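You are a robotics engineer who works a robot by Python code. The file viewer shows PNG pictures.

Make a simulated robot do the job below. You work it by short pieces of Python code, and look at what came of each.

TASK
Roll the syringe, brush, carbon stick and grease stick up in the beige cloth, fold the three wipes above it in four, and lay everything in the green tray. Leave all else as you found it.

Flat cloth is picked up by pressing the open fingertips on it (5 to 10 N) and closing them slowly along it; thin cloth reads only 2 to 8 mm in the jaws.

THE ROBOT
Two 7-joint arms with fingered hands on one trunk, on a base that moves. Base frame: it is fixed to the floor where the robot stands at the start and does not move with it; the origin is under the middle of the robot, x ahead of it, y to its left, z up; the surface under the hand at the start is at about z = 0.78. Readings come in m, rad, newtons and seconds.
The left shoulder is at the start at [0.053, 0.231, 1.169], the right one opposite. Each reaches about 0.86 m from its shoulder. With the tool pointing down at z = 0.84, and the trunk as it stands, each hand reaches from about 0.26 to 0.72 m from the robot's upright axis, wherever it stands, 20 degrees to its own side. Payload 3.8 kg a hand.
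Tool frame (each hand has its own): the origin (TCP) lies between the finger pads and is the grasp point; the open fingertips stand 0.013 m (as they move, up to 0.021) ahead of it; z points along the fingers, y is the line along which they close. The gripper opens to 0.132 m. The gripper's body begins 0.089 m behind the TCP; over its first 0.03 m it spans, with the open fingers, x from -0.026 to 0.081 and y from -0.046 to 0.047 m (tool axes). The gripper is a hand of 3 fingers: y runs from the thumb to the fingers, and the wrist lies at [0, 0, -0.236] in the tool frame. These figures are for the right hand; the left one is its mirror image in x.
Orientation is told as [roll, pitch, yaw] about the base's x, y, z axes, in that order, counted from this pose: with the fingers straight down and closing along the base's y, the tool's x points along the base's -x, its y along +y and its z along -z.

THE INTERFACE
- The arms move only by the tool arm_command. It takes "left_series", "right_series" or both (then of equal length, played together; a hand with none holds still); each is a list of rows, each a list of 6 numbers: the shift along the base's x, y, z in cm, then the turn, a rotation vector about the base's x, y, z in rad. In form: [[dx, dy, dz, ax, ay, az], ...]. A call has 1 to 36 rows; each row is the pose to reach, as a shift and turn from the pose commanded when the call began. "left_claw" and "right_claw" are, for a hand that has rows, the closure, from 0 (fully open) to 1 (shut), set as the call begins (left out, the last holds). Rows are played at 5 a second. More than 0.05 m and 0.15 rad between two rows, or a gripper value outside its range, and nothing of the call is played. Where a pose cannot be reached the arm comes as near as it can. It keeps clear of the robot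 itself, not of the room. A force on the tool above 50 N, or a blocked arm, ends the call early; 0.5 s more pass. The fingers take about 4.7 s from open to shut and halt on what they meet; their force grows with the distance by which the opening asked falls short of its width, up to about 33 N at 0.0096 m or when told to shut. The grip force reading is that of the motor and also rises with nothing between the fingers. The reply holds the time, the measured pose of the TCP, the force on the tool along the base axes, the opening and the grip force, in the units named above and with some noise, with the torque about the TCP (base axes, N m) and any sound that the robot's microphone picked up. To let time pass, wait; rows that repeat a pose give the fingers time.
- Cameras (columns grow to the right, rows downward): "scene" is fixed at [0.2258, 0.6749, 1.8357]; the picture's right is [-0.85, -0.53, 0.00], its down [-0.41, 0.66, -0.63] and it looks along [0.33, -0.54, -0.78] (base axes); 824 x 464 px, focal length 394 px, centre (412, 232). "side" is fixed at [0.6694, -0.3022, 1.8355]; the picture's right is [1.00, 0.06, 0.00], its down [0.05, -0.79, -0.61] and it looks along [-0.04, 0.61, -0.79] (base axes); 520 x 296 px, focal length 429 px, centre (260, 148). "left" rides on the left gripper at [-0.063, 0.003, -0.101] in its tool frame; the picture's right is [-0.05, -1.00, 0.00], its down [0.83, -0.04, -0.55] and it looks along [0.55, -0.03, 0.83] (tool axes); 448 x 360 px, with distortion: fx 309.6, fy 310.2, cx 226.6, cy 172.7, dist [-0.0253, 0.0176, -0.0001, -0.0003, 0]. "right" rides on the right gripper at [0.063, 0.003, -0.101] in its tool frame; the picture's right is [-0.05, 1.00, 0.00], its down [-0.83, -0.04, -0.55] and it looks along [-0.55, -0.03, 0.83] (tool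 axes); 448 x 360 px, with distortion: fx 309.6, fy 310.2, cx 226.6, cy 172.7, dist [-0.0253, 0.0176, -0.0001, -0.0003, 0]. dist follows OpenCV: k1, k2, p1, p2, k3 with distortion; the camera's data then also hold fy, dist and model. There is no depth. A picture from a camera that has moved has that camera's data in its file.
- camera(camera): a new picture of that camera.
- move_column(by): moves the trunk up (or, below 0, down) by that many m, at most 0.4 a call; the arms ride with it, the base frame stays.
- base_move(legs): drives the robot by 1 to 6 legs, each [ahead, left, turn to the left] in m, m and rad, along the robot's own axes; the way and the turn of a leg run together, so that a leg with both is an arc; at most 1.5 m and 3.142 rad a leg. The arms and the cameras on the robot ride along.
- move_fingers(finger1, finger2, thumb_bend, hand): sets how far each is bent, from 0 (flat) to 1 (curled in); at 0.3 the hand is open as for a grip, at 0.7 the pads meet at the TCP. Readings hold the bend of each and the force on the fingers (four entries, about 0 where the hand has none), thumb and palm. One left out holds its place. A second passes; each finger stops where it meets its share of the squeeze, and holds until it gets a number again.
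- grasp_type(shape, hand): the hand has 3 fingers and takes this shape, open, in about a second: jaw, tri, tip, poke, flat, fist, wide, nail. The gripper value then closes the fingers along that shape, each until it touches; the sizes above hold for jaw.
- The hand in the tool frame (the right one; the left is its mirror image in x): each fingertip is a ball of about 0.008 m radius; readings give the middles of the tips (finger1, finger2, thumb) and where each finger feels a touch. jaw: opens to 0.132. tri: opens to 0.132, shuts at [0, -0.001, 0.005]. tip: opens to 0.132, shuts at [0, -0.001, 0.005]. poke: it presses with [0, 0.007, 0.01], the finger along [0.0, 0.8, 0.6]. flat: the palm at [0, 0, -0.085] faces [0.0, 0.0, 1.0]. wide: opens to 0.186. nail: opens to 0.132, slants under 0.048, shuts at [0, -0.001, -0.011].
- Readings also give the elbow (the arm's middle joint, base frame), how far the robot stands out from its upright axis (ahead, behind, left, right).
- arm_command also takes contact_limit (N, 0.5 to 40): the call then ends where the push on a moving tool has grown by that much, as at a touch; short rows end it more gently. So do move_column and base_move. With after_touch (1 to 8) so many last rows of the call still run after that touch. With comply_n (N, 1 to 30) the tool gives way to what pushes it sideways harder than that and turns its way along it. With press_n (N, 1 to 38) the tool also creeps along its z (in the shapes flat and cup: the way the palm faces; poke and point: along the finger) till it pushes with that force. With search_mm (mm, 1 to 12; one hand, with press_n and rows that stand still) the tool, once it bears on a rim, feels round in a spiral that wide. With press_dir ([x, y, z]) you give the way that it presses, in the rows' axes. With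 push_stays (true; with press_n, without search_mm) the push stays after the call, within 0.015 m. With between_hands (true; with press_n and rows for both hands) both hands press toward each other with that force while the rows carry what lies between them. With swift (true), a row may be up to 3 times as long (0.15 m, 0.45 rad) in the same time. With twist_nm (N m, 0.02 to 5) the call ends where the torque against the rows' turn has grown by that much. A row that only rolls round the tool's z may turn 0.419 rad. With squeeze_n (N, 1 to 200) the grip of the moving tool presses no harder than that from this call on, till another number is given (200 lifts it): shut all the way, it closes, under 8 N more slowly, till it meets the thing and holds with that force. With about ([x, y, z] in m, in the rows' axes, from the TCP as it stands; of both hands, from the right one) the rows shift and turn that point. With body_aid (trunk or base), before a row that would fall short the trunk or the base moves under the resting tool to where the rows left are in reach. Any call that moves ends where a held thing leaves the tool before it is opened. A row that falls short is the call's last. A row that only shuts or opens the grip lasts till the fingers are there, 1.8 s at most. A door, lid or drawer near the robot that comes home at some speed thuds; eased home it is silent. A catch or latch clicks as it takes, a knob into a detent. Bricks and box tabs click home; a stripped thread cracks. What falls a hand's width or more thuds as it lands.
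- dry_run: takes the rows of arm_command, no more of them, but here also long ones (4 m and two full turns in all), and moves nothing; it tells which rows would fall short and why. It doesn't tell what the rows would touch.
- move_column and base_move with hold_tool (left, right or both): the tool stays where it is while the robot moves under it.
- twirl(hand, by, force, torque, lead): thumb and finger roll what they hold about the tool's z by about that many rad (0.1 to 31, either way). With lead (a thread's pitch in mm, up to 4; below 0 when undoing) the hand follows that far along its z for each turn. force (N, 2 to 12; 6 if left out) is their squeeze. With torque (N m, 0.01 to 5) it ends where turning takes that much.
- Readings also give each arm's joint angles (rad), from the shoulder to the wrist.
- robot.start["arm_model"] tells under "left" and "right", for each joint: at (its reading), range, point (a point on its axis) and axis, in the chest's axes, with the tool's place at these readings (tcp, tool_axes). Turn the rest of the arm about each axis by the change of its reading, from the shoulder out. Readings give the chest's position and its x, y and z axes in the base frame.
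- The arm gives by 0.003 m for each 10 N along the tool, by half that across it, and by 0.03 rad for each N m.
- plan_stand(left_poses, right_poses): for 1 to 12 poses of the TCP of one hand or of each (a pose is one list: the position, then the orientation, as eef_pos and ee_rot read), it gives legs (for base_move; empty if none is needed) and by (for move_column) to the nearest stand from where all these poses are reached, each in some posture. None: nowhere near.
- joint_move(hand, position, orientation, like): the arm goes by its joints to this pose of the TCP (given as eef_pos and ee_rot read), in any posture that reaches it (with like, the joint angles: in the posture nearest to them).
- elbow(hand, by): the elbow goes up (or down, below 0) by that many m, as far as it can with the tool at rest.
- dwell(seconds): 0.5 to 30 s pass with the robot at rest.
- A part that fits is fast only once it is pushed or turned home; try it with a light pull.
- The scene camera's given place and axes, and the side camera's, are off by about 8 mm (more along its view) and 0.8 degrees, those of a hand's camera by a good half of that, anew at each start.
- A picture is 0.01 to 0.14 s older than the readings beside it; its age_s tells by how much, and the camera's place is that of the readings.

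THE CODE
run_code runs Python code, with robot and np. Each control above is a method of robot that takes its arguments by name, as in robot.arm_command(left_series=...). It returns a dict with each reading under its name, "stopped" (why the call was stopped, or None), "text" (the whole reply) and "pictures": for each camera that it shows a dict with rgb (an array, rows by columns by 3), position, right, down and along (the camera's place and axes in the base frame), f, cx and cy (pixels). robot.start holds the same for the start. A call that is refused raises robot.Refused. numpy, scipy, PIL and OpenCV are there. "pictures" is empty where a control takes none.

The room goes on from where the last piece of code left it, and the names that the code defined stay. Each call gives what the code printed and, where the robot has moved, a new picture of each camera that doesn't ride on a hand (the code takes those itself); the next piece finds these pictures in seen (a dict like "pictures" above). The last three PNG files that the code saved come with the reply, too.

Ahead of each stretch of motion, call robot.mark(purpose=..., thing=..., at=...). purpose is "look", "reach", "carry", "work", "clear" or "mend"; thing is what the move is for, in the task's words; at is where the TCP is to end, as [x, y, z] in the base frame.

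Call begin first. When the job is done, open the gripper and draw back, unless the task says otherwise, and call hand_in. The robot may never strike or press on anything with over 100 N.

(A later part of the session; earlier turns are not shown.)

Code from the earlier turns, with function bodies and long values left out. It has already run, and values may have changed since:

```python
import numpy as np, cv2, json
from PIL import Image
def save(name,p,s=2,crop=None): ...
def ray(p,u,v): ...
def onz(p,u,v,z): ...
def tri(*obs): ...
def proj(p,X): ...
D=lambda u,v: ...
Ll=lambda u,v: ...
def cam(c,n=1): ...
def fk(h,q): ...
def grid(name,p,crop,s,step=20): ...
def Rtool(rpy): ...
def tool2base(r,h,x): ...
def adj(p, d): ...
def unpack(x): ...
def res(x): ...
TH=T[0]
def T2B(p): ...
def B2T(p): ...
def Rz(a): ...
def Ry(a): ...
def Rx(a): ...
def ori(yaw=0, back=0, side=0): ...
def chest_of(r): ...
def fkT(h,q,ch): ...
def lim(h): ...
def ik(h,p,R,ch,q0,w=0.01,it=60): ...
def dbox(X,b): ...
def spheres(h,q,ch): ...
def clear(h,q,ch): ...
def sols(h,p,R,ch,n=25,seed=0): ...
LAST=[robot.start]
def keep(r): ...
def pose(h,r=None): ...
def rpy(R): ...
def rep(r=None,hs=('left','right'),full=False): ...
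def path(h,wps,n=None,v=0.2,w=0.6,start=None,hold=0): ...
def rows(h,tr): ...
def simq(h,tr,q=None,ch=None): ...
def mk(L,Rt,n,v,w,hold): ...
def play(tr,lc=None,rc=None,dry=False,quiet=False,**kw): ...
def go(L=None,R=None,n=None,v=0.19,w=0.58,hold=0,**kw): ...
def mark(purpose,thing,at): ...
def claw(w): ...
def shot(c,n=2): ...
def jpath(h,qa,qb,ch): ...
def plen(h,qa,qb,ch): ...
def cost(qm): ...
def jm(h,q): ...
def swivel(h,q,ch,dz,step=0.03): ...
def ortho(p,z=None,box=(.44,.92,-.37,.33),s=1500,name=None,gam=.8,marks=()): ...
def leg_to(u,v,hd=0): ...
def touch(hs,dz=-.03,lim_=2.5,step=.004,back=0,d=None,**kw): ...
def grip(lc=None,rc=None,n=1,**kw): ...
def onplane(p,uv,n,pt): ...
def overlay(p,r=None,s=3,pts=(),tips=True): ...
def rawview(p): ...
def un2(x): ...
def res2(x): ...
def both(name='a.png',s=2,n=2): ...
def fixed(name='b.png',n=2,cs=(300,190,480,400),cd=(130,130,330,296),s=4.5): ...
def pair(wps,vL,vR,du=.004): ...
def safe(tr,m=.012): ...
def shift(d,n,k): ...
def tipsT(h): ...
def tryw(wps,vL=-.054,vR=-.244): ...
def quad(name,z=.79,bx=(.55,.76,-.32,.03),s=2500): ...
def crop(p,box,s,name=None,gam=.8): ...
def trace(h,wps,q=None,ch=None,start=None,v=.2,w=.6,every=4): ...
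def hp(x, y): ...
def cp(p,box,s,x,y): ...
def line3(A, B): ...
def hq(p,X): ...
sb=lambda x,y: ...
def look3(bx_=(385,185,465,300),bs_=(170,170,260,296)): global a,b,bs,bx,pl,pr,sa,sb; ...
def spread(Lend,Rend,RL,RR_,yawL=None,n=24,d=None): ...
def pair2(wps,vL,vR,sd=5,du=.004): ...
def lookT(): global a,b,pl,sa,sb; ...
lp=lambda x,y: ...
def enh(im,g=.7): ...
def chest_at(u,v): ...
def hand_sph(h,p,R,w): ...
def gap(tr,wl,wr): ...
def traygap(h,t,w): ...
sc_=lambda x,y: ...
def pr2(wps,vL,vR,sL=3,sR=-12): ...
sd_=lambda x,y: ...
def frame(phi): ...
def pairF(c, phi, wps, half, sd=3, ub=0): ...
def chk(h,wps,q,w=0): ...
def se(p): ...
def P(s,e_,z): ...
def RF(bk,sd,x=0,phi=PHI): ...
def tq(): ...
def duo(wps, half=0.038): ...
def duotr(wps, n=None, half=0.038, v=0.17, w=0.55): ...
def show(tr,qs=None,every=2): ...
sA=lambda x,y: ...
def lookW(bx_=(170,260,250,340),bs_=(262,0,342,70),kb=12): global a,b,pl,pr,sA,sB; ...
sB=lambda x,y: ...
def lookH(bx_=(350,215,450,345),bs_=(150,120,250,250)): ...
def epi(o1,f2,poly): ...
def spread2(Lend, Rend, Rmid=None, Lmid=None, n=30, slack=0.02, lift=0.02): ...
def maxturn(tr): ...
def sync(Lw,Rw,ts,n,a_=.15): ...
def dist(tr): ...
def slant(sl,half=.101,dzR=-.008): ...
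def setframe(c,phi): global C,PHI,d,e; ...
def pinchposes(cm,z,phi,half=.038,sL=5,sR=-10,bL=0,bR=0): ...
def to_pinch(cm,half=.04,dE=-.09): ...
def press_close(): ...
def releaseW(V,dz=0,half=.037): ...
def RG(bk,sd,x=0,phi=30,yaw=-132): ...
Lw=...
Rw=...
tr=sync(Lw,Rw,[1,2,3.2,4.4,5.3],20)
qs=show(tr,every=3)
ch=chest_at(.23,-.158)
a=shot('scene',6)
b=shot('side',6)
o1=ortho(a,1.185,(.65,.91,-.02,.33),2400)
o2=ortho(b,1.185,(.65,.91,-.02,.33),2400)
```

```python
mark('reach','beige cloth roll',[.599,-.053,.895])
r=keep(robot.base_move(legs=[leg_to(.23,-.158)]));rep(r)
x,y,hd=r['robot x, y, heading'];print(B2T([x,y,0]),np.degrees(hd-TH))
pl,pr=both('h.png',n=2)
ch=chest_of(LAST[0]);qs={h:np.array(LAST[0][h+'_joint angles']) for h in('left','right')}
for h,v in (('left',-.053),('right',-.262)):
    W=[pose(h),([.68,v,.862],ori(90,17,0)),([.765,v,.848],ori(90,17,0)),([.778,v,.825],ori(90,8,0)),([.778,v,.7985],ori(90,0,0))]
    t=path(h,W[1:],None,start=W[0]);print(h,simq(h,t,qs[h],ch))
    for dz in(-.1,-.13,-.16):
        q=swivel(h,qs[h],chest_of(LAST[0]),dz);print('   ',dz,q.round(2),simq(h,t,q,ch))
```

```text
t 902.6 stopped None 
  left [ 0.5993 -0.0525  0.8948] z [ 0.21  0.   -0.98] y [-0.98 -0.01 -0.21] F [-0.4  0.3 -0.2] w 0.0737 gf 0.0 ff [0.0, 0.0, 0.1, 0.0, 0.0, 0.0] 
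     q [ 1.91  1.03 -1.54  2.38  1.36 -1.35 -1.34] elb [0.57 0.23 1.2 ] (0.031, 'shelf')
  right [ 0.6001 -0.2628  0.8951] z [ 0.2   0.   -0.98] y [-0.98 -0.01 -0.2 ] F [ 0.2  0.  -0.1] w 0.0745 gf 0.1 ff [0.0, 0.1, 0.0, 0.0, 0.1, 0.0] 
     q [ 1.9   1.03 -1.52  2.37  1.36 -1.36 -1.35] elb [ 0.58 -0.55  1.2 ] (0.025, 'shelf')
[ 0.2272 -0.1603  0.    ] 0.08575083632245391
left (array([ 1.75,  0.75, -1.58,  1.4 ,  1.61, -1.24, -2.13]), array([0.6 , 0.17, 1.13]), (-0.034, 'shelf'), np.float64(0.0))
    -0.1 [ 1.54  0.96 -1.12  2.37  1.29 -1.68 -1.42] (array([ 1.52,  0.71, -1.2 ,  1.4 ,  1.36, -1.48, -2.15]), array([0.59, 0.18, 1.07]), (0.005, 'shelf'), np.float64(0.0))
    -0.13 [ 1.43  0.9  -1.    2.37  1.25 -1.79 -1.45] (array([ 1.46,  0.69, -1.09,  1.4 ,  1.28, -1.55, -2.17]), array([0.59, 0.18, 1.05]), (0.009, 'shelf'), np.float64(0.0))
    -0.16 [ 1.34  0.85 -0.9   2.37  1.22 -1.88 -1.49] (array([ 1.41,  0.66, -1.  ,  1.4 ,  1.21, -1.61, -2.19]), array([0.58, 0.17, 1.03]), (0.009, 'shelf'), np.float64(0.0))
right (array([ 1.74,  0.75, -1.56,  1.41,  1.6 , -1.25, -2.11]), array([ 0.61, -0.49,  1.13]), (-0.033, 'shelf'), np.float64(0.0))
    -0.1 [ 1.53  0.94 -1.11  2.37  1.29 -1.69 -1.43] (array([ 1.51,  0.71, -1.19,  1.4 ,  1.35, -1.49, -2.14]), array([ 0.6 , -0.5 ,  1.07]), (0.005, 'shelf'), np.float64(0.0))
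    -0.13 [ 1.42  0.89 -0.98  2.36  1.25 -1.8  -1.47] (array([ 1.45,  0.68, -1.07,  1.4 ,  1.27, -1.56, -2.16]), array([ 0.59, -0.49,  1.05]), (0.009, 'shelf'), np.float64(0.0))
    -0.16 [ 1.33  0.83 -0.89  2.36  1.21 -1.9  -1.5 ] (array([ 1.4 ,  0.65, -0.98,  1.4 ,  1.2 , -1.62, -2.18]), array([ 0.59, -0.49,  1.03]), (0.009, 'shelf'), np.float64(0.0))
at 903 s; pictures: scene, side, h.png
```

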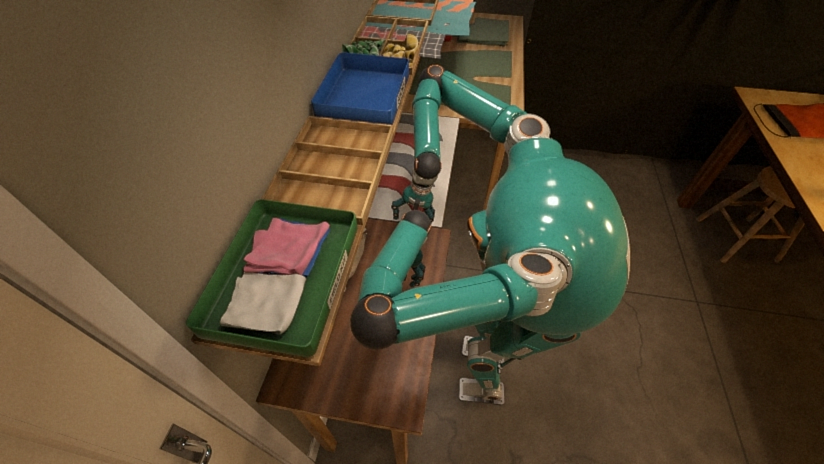

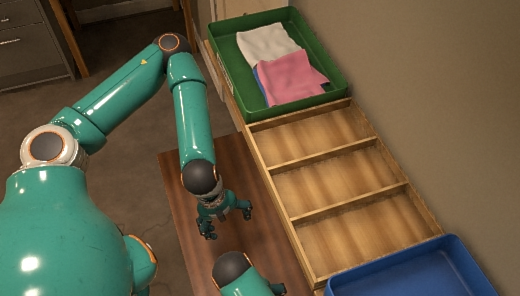

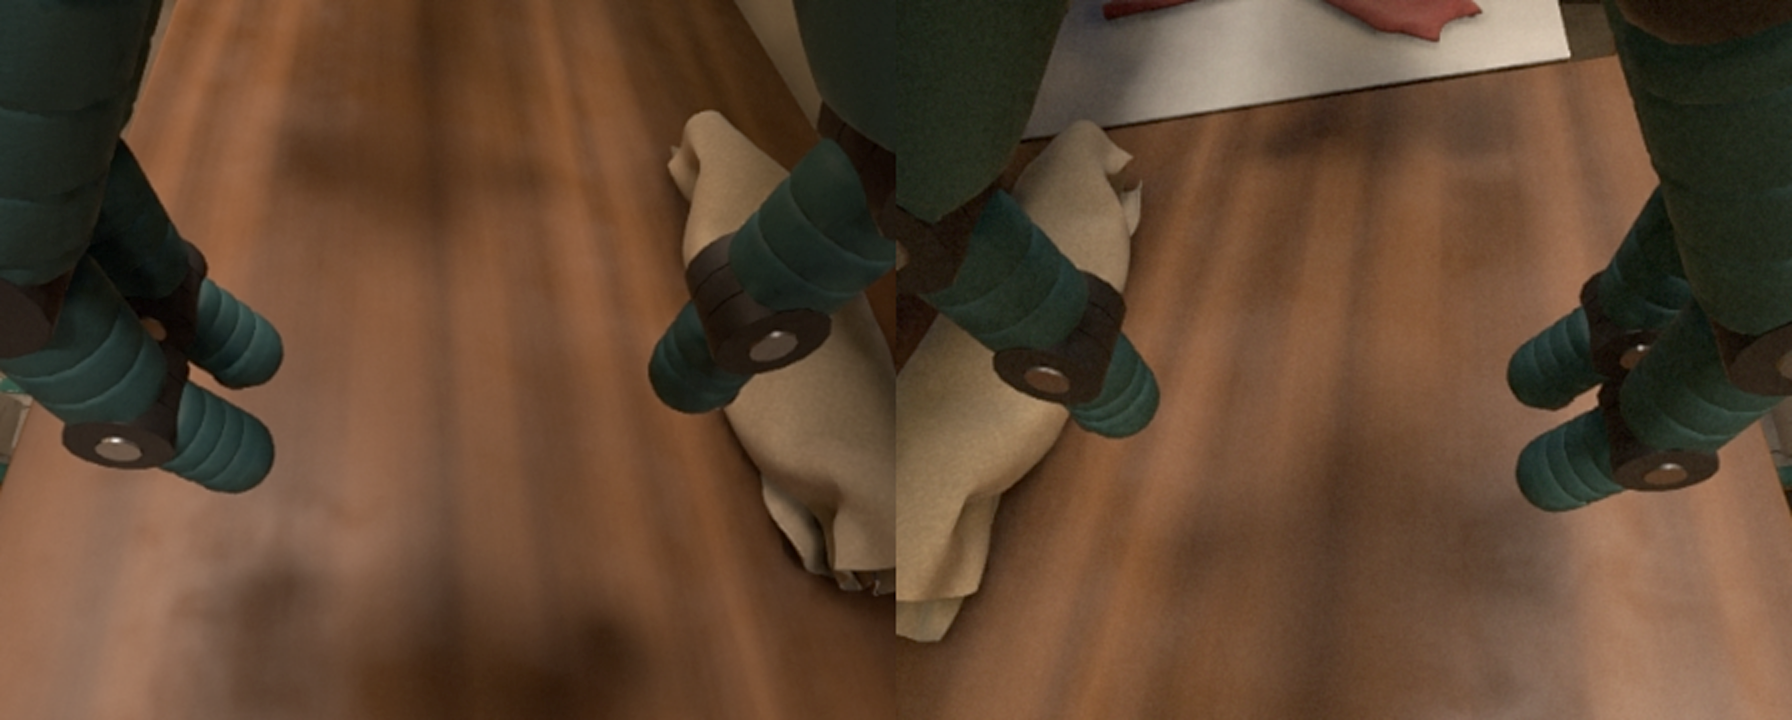

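```python
mark('reach','beige cloth roll',[.778,-.053,.7985])
r=keep(robot.elbow(hand='left',by=-.14));r=keep(robot.elbow(hand='right',by=-.14));rep(r)
pl,pr=both('h.png',n=2)
print(tri(hp(710,112),hp(925,600)),tri(hp(835,570),hp(1130,157)))
for x in [(835,570),(820,575),(775,505),(880,570),(725,420),(687,250),(980,592),(942,640),(1000,495),(1060,440),(1128,270)]:
    print(x,[onz(*hp(*x),z).round(3) for z in (.79,.81)])
Lw,Rw=pr2([(.68,.862,17),(.762,.85,17)],-.053,-.262,0,0)
tr=sync(Lw,Rw,[1,2],8);print(safe(tr,.005));show(tr);play(tr,dry=True)
```

```text
t 905.3 stopped None 
  left [ 0.5997 -0.0536  0.8948] z [ 0.21  0.   -0.98] y [-0.98 -0.01 -0.21] F [-0.6  0.1  0. ] w 0.0737 gf 0.0 ff [0.1, 0.0, 0.1, 0.0, 0.1, 0.0] 
     q [ 1.42  0.9  -0.99  2.37  1.25 -1.8  -1.46] elb [0.56 0.24 1.07] (0.055, 'shelf')
  right [ 0.6006 -0.2645  0.8955] z [ 0.2   0.   -0.98] y [-0.98 -0.01 -0.2 ] F [-0.  -0.3 -0.3] w 0.0745 gf 0.1 ff [0.0, 0.0, 0.0, 0.0, 0.0, 0.1] 
     q [ 1.41  0.88 -0.98  2.36  1.25 -1.81 -1.47] elb [ 0.57 -0.56  1.07] (0.052, 'shelf')
(array([ 0.7683, -0.0304,  0.8186]), [0.00930476803818722, 0.009304768038187323]) (array([ 0.7569, -0.2757,  0.8047]), [0.0002203633349591856, 0.00022036333495892846])
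(835, 570) [array([ 0.772, -0.271,  0.79 ]), array([ 0.752, -0.277,  0.81 ])]
(820, 575) [array([ 0.764, -0.273,  0.79 ]), array([ 0.745, -0.279,  0.81 ])]
(775, 505) [array([ 0.755, -0.246,  0.79 ]), array([ 0.737, -0.254,  0.81 ])]
(880, 570) [array([ 0.792, -0.271,  0.79 ]), array([ 0.771, -0.277,  0.81 ])]
(725, 420) [array([ 0.746, -0.207,  0.79 ]), array([ 0.729, -0.219,  0.81 ])]
(687, 250) [array([ 0.759, -0.104,  0.79 ]), array([ 0.74 , -0.126,  0.81 ])]
(980, 592) [array([ 0.761, -0.038,  0.79 ]), array([ 0.743, -0.033,  0.81 ])]
(942, 640) [array([ 0.769, -0.021,  0.79 ]), array([ 0.75 , -0.018,  0.81 ])]
(1000, 495) [array([ 0.769, -0.078,  0.79 ]), array([ 0.75 , -0.069,  0.81 ])]
(1060, 440) [array([ 0.749, -0.103,  0.79 ]), array([ 0.732, -0.092,  0.81 ])]
(1128, 270) [array([ 0.744, -0.201,  0.79 ]), array([ 0.728, -0.181,  0.81 ])]
  sim left 8 (array([ 1.43,  0.83, -1.06,  1.83,  1.06, -1.54, -1.9 ]), array([0.57, 0.22, 1.06]), (0.011, 'shelf'), np.float64(0.0001))
  sim right 8 (array([ 1.42,  0.82, -1.05,  1.83,  1.05, -1.56, -1.88]), array([ 0.58, -0.54,  1.06]), (0.011, 'shelf'), np.float64(0.0001))
True
left 0 [ 0.609 -0.054  0.89 ] [ 1.41  0.9  -1.    2.35  1.21 -1.78 -1.49] [0.56 0.24 1.07] (0.055, 'shelf') 0.0
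left 2 [ 0.656 -0.053  0.869] [ 1.39  0.9  -1.04  2.22  1.1  -1.7  -1.62] [0.56 0.24 1.06] (0.032, 'shelf') 0.0
left 4 [ 0.704 -0.053  0.857] [ 1.39  0.88 -1.06  2.06  1.05 -1.62 -1.74] [0.56 0.24 1.06] (0.013, 'shelf') 0.0
left 6 [ 0.752 -0.053  0.85 ] [ 1.42  0.84 -1.06  1.87  1.05 -1.56 -1.87] [0.57 0.22 1.06] (0.013, 'shelf') 0.0
left worst (0.011, 'shelf')
right 0 [ 0.61  -0.264  0.89 ] [ 1.4   0.89 -0.99  2.34  1.22 -1.79 -1.5 ] [ 0.57 -0.56  1.07] (0.052, 'shelf') 0.0
right 2 [ 0.656 -0.262  0.869] [ 1.38  0.88 -1.03  2.21  1.09 -1.72 -1.61] [ 0.57 -0.56  1.06] (0.032, 'shelf') 0.0
right 4 [ 0.704 -0.262  0.857] [ 1.39  0.86 -1.05  2.06  1.04 -1.64 -1.72] [ 0.57 -0.55  1.06] (0.013, 'shelf') 0.0
right 6 [ 0.752 -0.262  0.85 ] [ 1.42  0.83 -1.05  1.87  1.04 -1.57 -1.85] [ 0.58 -0.54  1.06] (0.014, 'shelf') 0.0
right worst (0.011, 'shelf')
left 8 rows; sim (array([ 1.43,  0.83, -1.06,  1.83,  1.06, -1.54, -1.9 ]), array([0.57, 0.22, 1.06]), (0.011, 'shelf'), np.float64(0.0001))
right 8 rows; sim (array([ 1.42,  0.82, -1.05,  1.83,  1.05, -1.56, -1.88]), array([ 0.58, -0.54,  1.06]), (0.011, 'shelf'), np.float64(0.0001))
every row is in reach
left fingertips at the last pose, as now bent (base frame): [[0.679, 0.244, 0.832], [0.688, 0.222, 0.832], [0.763, 0.267, 0.859]]
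right fingertips at the last pose, as now bent (base frame): [[0.77, 0.03, 0.831], [0.76, 0.052, 0.832], [0.844, 0.075, 0.859]]
at 905 s; pictures: scene, side, h.png
```

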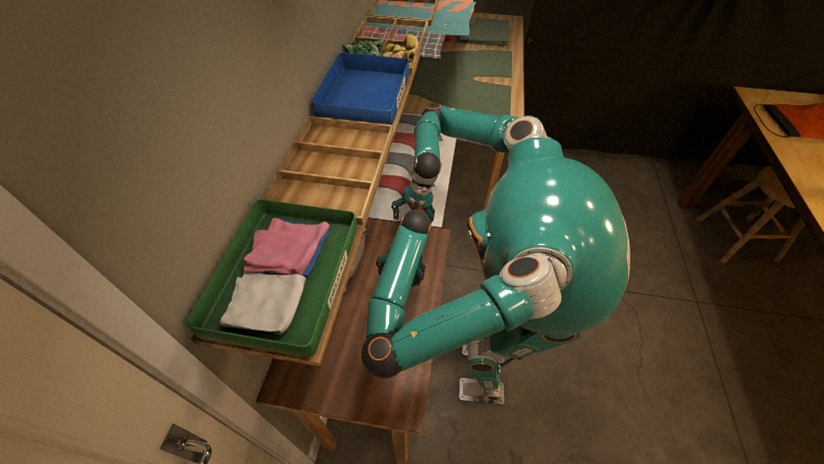

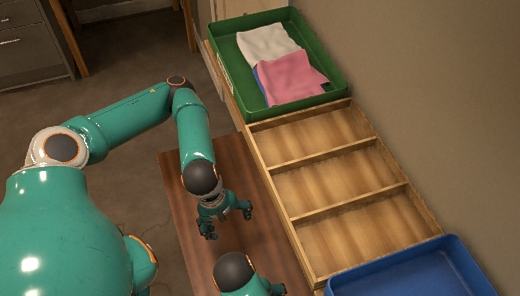

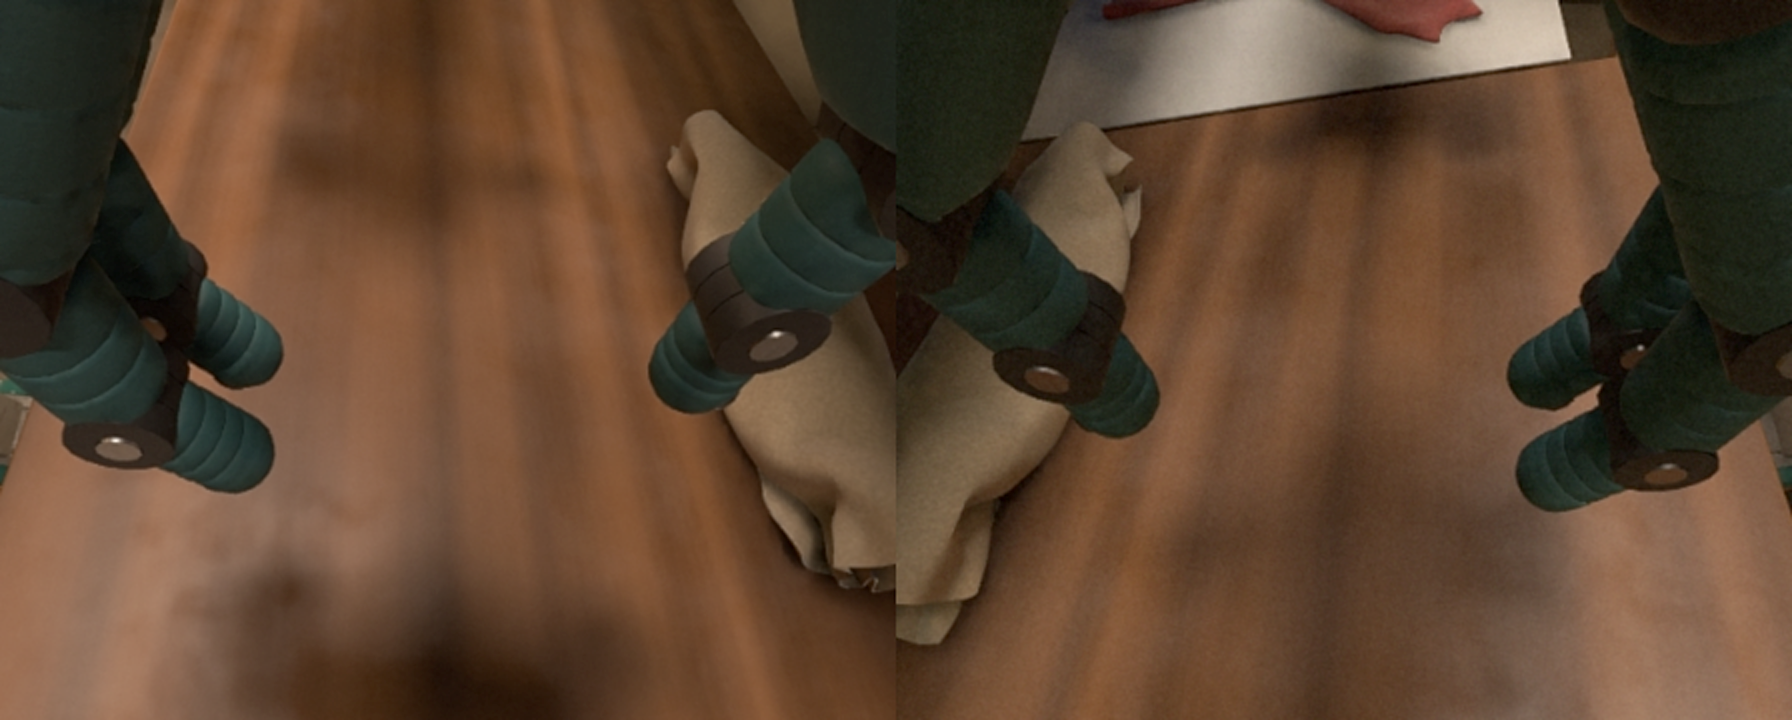

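```python
Lw,Rw=pr2([(.68,.862,17),(.768,.85,17)],-.051,-.260,0,0)
tr=sync(Lw,Rw,[1,2],8);assert safe(tr,.005)
r=play(tr,contact_limit=None) if False else play(tr)
pl,pr=both('h.png',n=3)
o1=ortho(pl,.80,(.70,.86,-.32,.02),2500);o2=ortho(pr,.80,(.70,.86,-.32,.02),2500)
Image.fromarray(np.vstack([o1,o2])).save('o.png')
```

```text
sim left 8 (array([ 1.43,  0.83, -1.06,  1.81,  1.06, -1.54, -1.91]), array([0.57, 0.22, 1.06]), (0.011, 'shelf'), np.float64(0.0002))
  sim right 8 (array([ 1.43,  0.81, -1.05,  1.8 ,  1.05, -1.56, -1.9 ]), array([ 0.58, -0.53,  1.06]), (0.011, 'shelf'), np.float64(0.0002))
t 907.3 stopped None 
  left [ 0.7678 -0.0509  0.8497] z [ 0.29 -0.   -0.96] y [-0.96 -0.   -0.29] F [-0.9  0.5 -0.2] w 0.0737 gf 0.0 ff [0.0, 0.1, 0.1, 0.0, 0.0, 0.1] 
     q [ 1.45  0.84 -1.08  1.81  1.08 -1.52 -1.91] elb [0.57 0.22 1.07] (0.011, 'shelf')
  right [ 0.7679 -0.26    0.85  ] z [ 0.29  0.   -0.96] y [-0.96 -0.01 -0.29] F [ 0.2 -0.1 -0.6] w 0.0745 gf 0.1 ff [0.0, 0.1, 0.0, 0.1, 0.1, 0.0] 
     q [ 1.47  0.82 -1.1   1.8   1.08 -1.52 -1.89] elb [ 0.58 -0.53  1.07] (0.01, 'shelf')
  >> left joints allow a turn about the tool's z of: [1.222, -5.411] | right joints allow a turn about the tool's z of: [5.236, -1.222]
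at 907 s; pictures: scene, side, h.png, o.png
```

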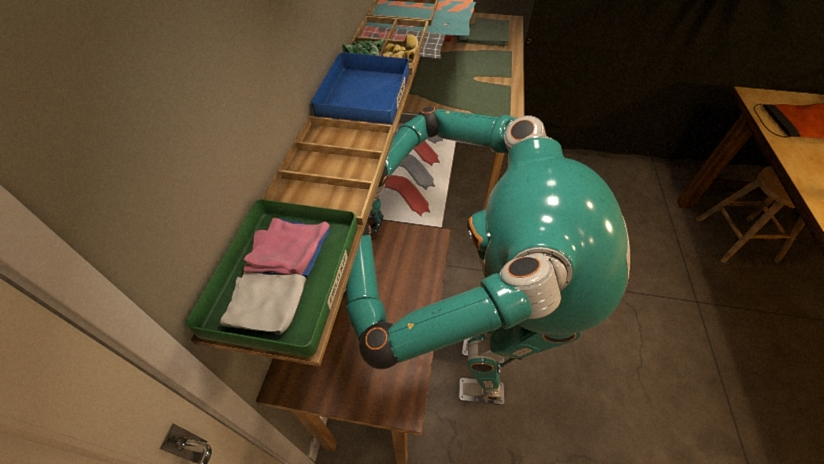

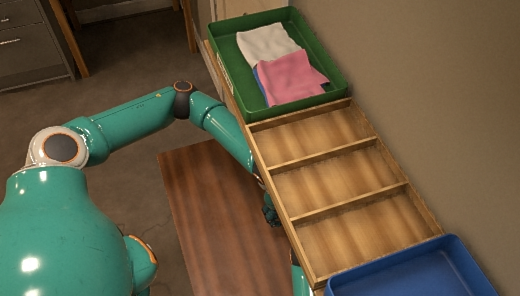

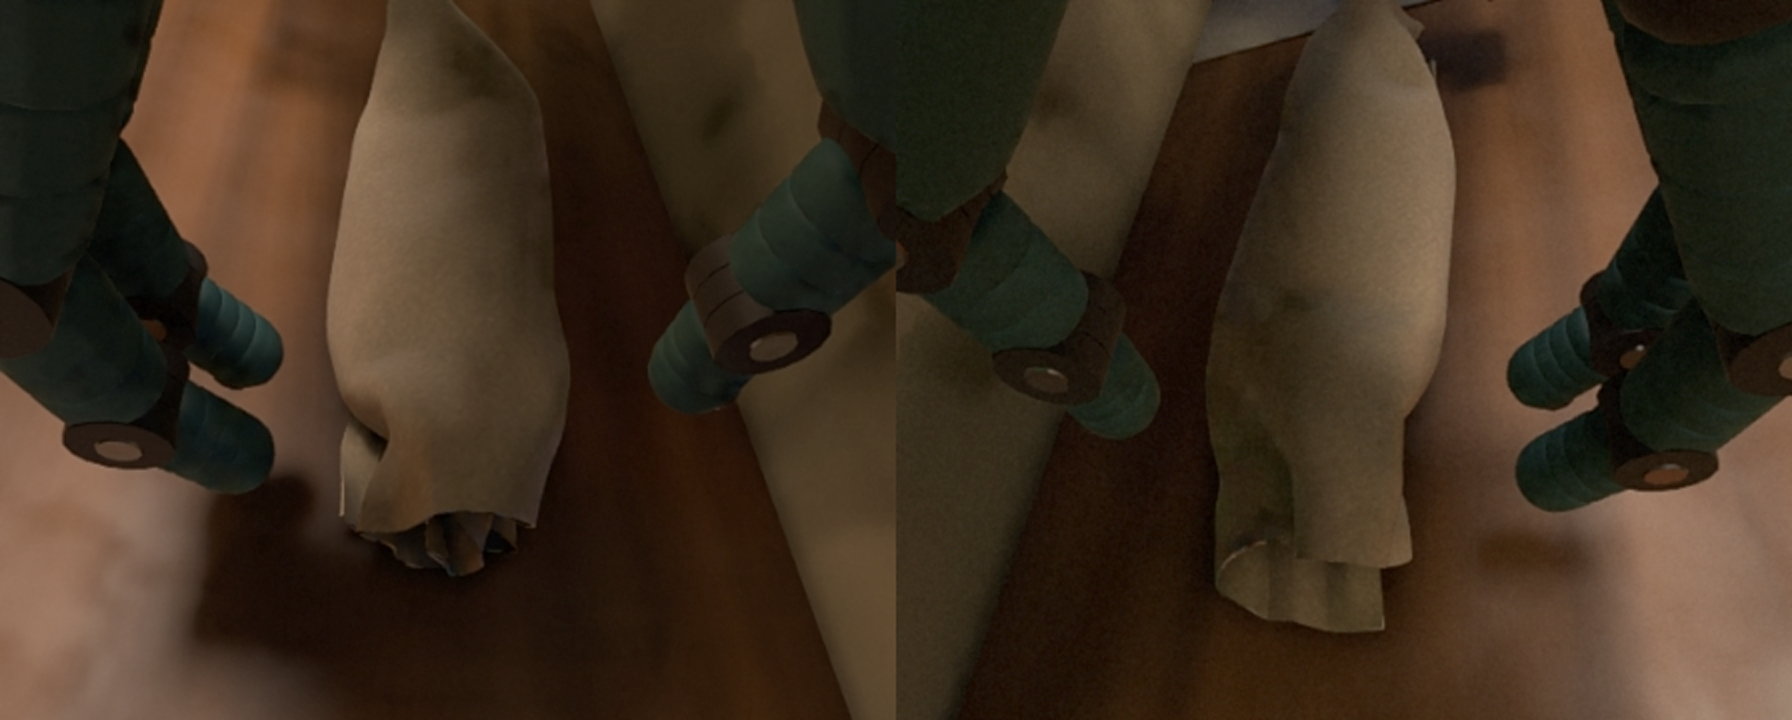

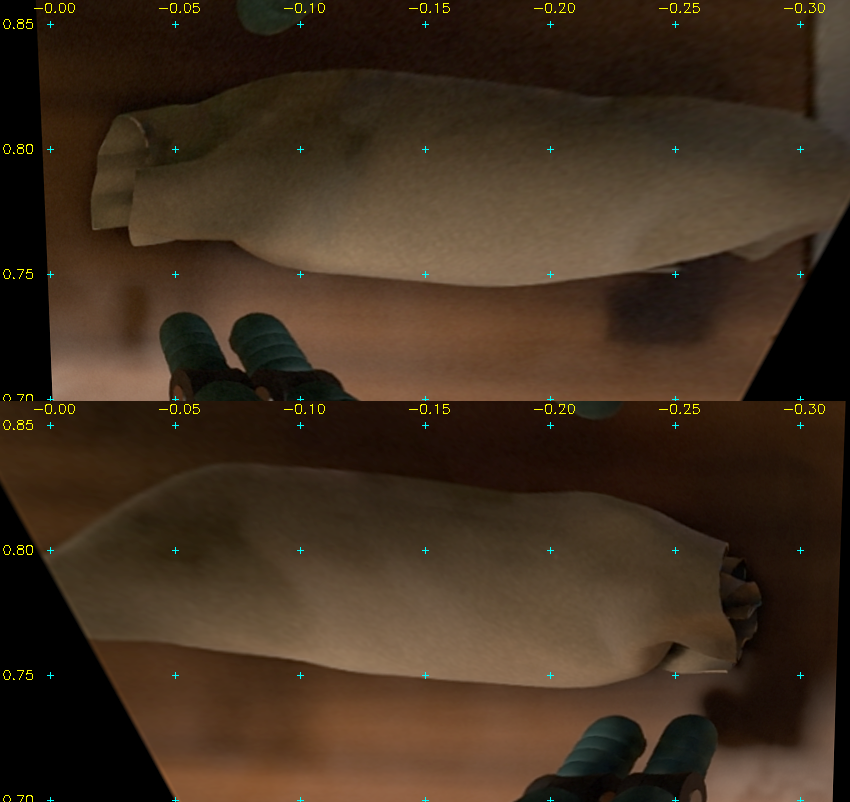

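```python
Lw=[([.783,-.052,.828],ori(90,8,0)),([.787,-.053,.7985],ori(90,0,0))]
Rw=[([.778,-.259,.828],ori(90,8,0)),([.780,-.259,.7985],ori(90,0,0))]
tr=sync(Lw,Rw,[1,2],7);assert safe(tr,.0);show(tr,every=0)
mark('reach','beige cloth roll',[.787,-.053,.7985])
r=play(tr)
pl,pr=both('h.png',n=3)
```

```text
sim left 7 (array([ 1.47,  0.68, -1.1 ,  1.35,  1.29, -1.54, -2.2 ]), array([0.59, 0.17, 1.05]), (0.015, 'shelf'), np.float64(0.0001))
  sim right 7 (array([ 1.48,  0.68, -1.11,  1.39,  1.29, -1.54, -2.15]), array([ 0.59, -0.49,  1.05]), (0.013, 'shelf'), np.float64(0.0001))
left worst (0.013, 'shelf')
right worst (0.012, 'shelf')
t 909.1 stopped None 
  left [ 0.787  -0.0529  0.7985] z [ 0.01 -0.   -1.  ] y [-1.    0.   -0.01] F [-0.7 -0.  -0.1] w 0.0737 gf 0.0 ff [0.0, 0.1, 0.1, 0.1, 0.1, 0.0] 
     q [ 1.47  0.68 -1.09  1.36  1.28 -1.54 -2.19] elb [0.59 0.17 1.05] (0.034, 'shelf')
  right [ 0.779  -0.2587  0.7982] z [ 0.  0. -1.] y [-1.    0.01 -0.  ] F [ 0.3 -0.6  0.3] w 0.0745 gf 0.1 ff [0.0, 0.0, 0.0, 0.1, 0.0, 0.0] 
     q [ 1.47  0.68 -1.1   1.39  1.29 -1.54 -2.14] elb [ 0.59 -0.49  1.05] (0.034, 'shelf')
  >> left joints allow a turn about the tool's z of: [0.698, -5.585] | right joints allow a turn about the tool's z of: [5.411, -0.873]
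at 909 s; pictures: scene, side, h.png
```

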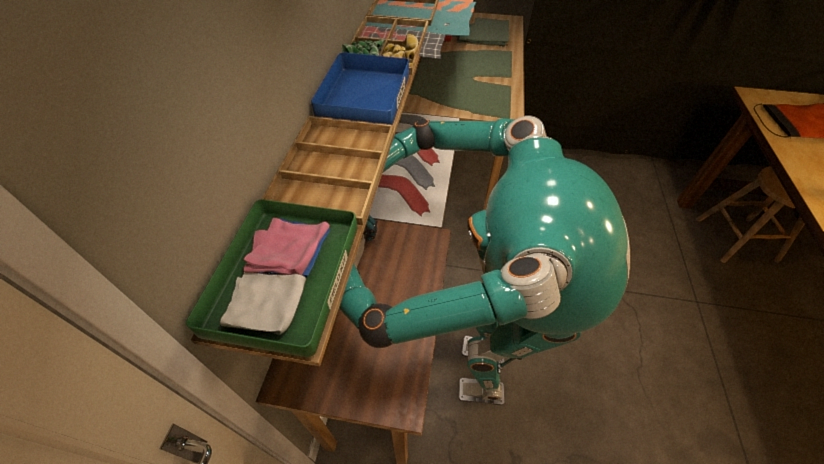

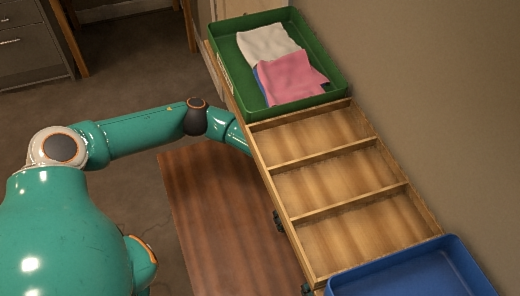

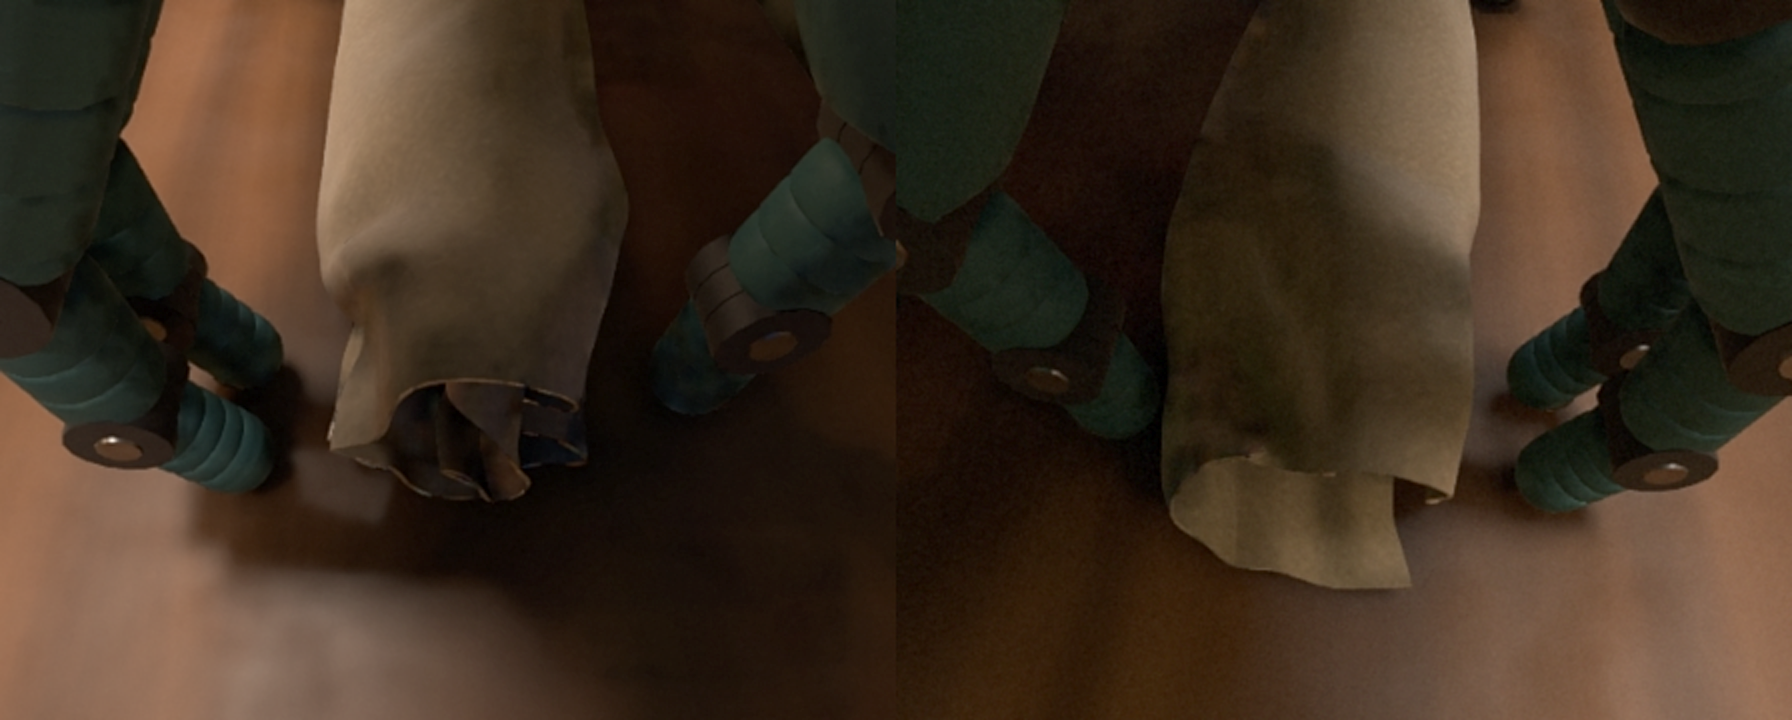

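```python
for x in [(330,450),(585,462),(500,500),(450,380),(325,285),(625,200),(1452,500),(1410,585),(1170,510),(1300,470),(1472,255),(1165,260)]:
    print(x,[onz(*hp(*x),z).round(3) for z in (.787,.80,.815)])
print(tipsT('left'),tipsT('right'))
```

```text
(330, 450) [array([ 0.751, -0.267,  0.787]), array([ 0.753, -0.274,  0.8  ]), array([ 0.756, -0.281,  0.815])]
(585, 462) [array([ 0.802, -0.273,  0.787]), array([ 0.798, -0.279,  0.8  ]), array([ 0.794, -0.286,  0.815])]
(500, 500) [array([ 0.784, -0.28 ,  0.787]), array([ 0.782, -0.285,  0.8  ]), array([ 0.78 , -0.291,  0.815])]
(450, 380) [array([ 0.777, -0.252,  0.787]), array([ 0.776, -0.261,  0.8  ]), array([ 0.775, -0.27 ,  0.815])]
(325, 285) [array([ 0.749, -0.224,  0.787]), array([ 0.751, -0.235,  0.8  ]), array([ 0.754, -0.249,  0.815])]
(625, 200) [array([ 0.827, -0.199,  0.787]), array([ 0.821, -0.213,  0.8  ]), array([ 0.813, -0.23 ,  0.815])]
(1452, 500) [array([ 0.763, -0.037,  0.787]), array([ 0.765, -0.031,  0.8  ]), array([ 0.768, -0.025,  0.815])]
(1410, 585) [array([ 0.771, -0.02 ,  0.787]), array([ 0.773, -0.016,  0.8  ]), array([ 0.774, -0.012,  0.815])]
(1170, 510) [array([ 0.819, -0.031,  0.787]), array([ 0.815, -0.027,  0.8  ]), array([ 0.81 , -0.021,  0.815])]
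(1300, 470) [array([ 0.794, -0.042,  0.787]), array([ 0.793, -0.036,  0.8  ]), array([ 0.791, -0.029,  0.815])]
(1472, 255) [array([ 0.755, -0.104,  0.787]), array([ 0.758, -0.092,  0.8  ]), array([ 0.761, -0.077,  0.815])]
(1165, 260) [array([ 0.835, -0.099,  0.787]), array([ 0.829, -0.086,  0.8  ]), array([ 0.822, -0.072,  0.815])]
[array([ 0.7421, -0.0406,  0.7931]), array([ 0.7428, -0.0644,  0.793 ]), array([ 0.8333, -0.0534,  0.7953])] [array([ 0.7341, -0.2708,  0.7916]), array([ 0.7346, -0.2468,  0.7934]), array([ 0.8251, -0.2599,  0.7944])]
at 909 s; pictures: none, as the robot has not moved
```

```python
d=T2B([0,.5,0]);rr=[[float(d[0]*k),float(d[1]*k),0,0,0,0] for k in (.5,1,1,1,1,1,1,1,1,1,1,1,1,1)]
r=keep(robot.arm_command(left_series=[[0]*6]*len(rr),right_series=rr,left_claw=1.,right_claw=1.,press_n=4,squeeze_n=22));rep(r)
pl,pr=both('h.png',n=3)
```

```text
t 912.4 stopped None 
  left [ 0.7864 -0.0536  0.7978] z [ 0. -0. -1.] y [-1.  0. -0.] F [-0.2 -0.6  2.7] w 0.0 gf 22.2 ff [0.0, 0.0, 0.0, 0.0, 2.4, 0.0] 
     q [ 1.47  0.67 -1.09  1.35  1.28 -1.54 -2.2 ] elb [0.59 0.17 1.05] (0.035, 'shelf')
  right [ 0.7792 -0.2526  0.7976] z [ 0.01  0.   -1.  ] y [-1.    0.01 -0.  ] F [0.2 0.3 2.9] w 0.0 gf 21.5 ff [0.7, 0.0, 0.0, 0.0, 0.0, 0.0] 
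     q [ 1.47  0.66 -1.11  1.39  1.28 -1.54 -2.13] elb [ 0.59 -0.49  1.05] (0.035, 'shelf')
  >> left joints allow a turn about the tool's z of: [0.698, -5.585] | right joints allow a turn about the tool's z of: [5.411, -0.873]
at 913 s; pictures: scene, side, h.png
```

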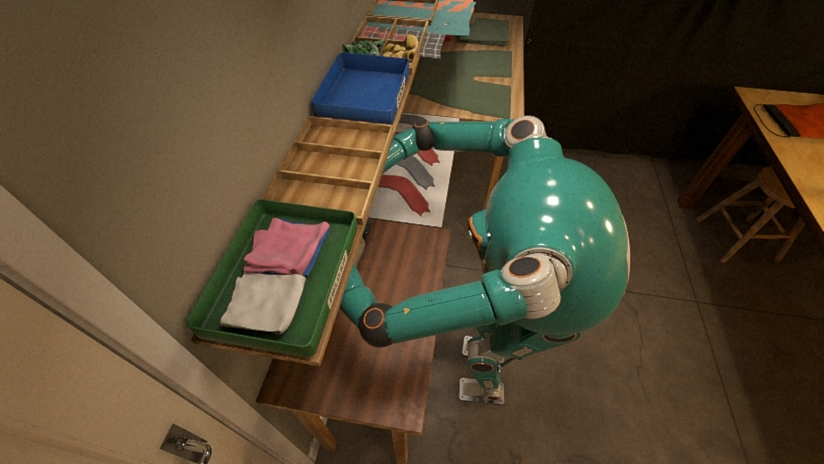

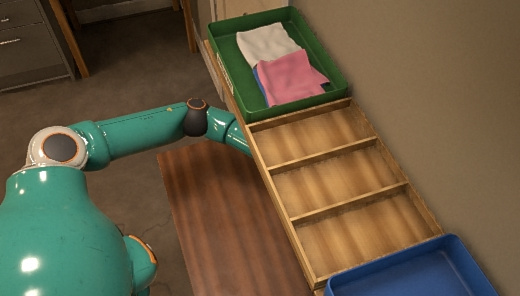

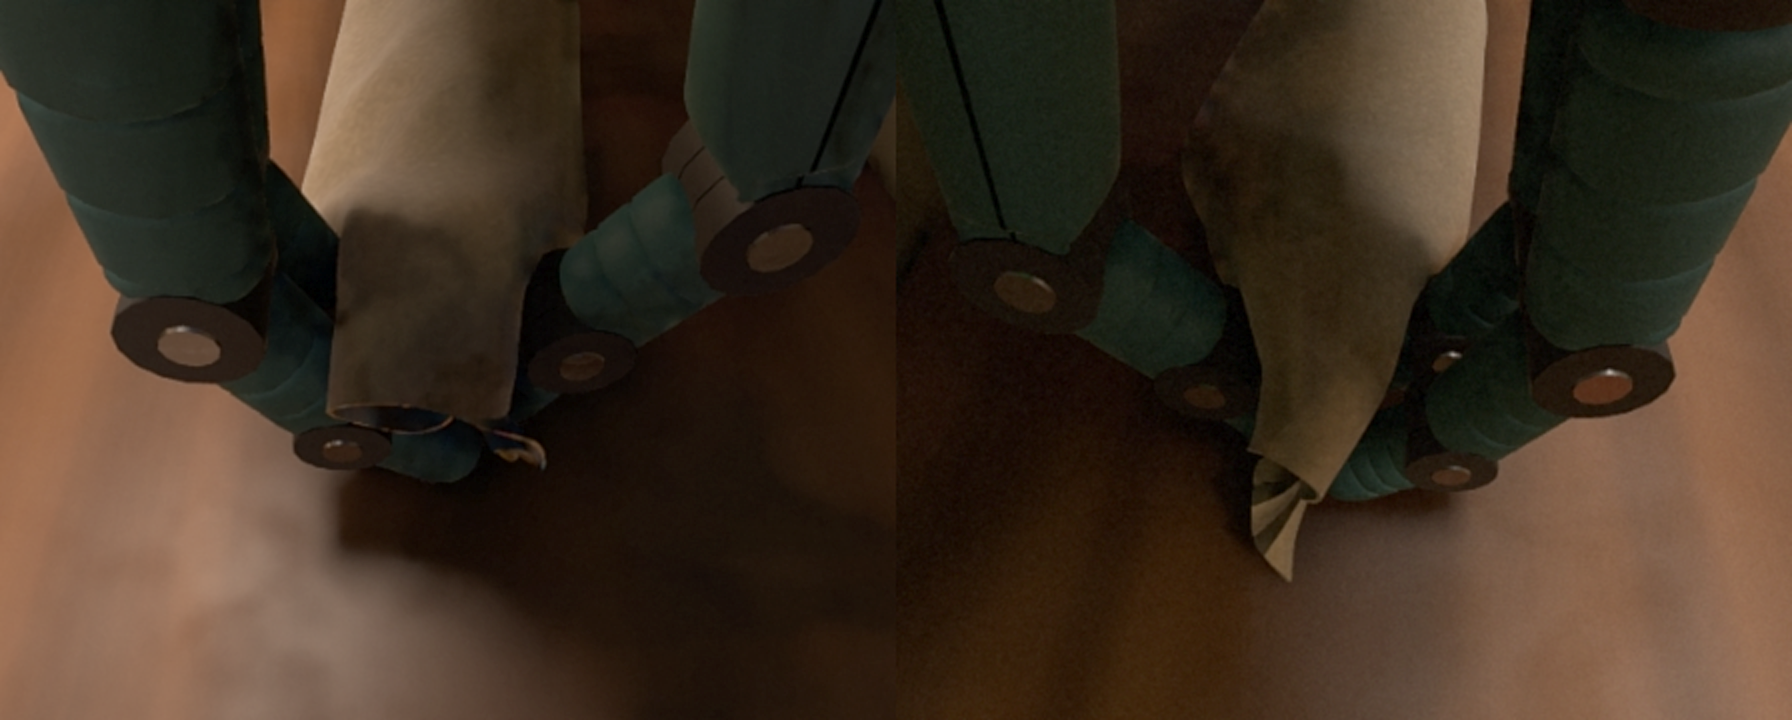

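```python
vL,vR=-.0535,-.2535
Lw=[([.785,vL,.815],ori(90,2,0)),([.772,vL,.832],ori(90,8,0)),([.74,vL,.845],ori(90,14,0))]
Rw=[([.779,vR,.815],ori(90,2,0)),([.769,vR,.832],ori(90,8,0)),([.74,vR,.845],ori(90,14,0))]
tr=sync(Lw,Rw,[1,2,3],9);print(safe(tr,.0));show(tr,every=0)
mark('carry','beige cloth roll',[.722,.252,1.2])
r=play(tr)
pl,pr=both('h.png',n=3)
```

```text
sim left 9 (array([ 1.43,  0.85, -1.08,  1.87,  1.11, -1.56, -1.86]), array([0.57, 0.22, 1.06]), (0.015, 'shelf'), np.float64(0.0001))
  sim right 9 (array([ 1.46,  0.82, -1.1 ,  1.86,  1.11, -1.56, -1.83]), array([ 0.58, -0.53,  1.07]), (0.014, 'shelf'), np.float64(0.0001))
True
left worst (0.015, 'shelf')
right worst (0.014, 'shelf')
t 915.1 stopped None 
  left [ 0.7404 -0.0529  0.8433] z [ 0.24  0.01 -0.97] y [-0.97 -0.   -0.24] F [-0.3 -0.6 -0.5] w 0.0 gf 21.8 ff [0.1, 0.0, 0.0, 0.1, 0.0, 0.0] 
     q [ 1.43  0.84 -1.08  1.87  1.1  -1.56 -1.86] elb [0.57 0.22 1.06] (0.016, 'shelf')
  right [ 0.7403 -0.2542  0.844 ] z [ 0.24  0.   -0.97] y [-0.97 -0.   -0.24] F [ 0.3  0.7 -1. ] w 0.0 gf 22.0 ff [0.1, 0.1, 0.0, 0.1, 0.0, 0.0] 
     q [ 1.45  0.82 -1.1   1.86  1.11 -1.56 -1.83] elb [ 0.58 -0.53  1.06] (0.015, 'shelf')
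  >> left joints allow a turn about the tool's z of: [1.222, -5.236] | right joints allow a turn about the tool's z of: [5.236, -1.222]
at 915 s; pictures: scene, side, h.png
```

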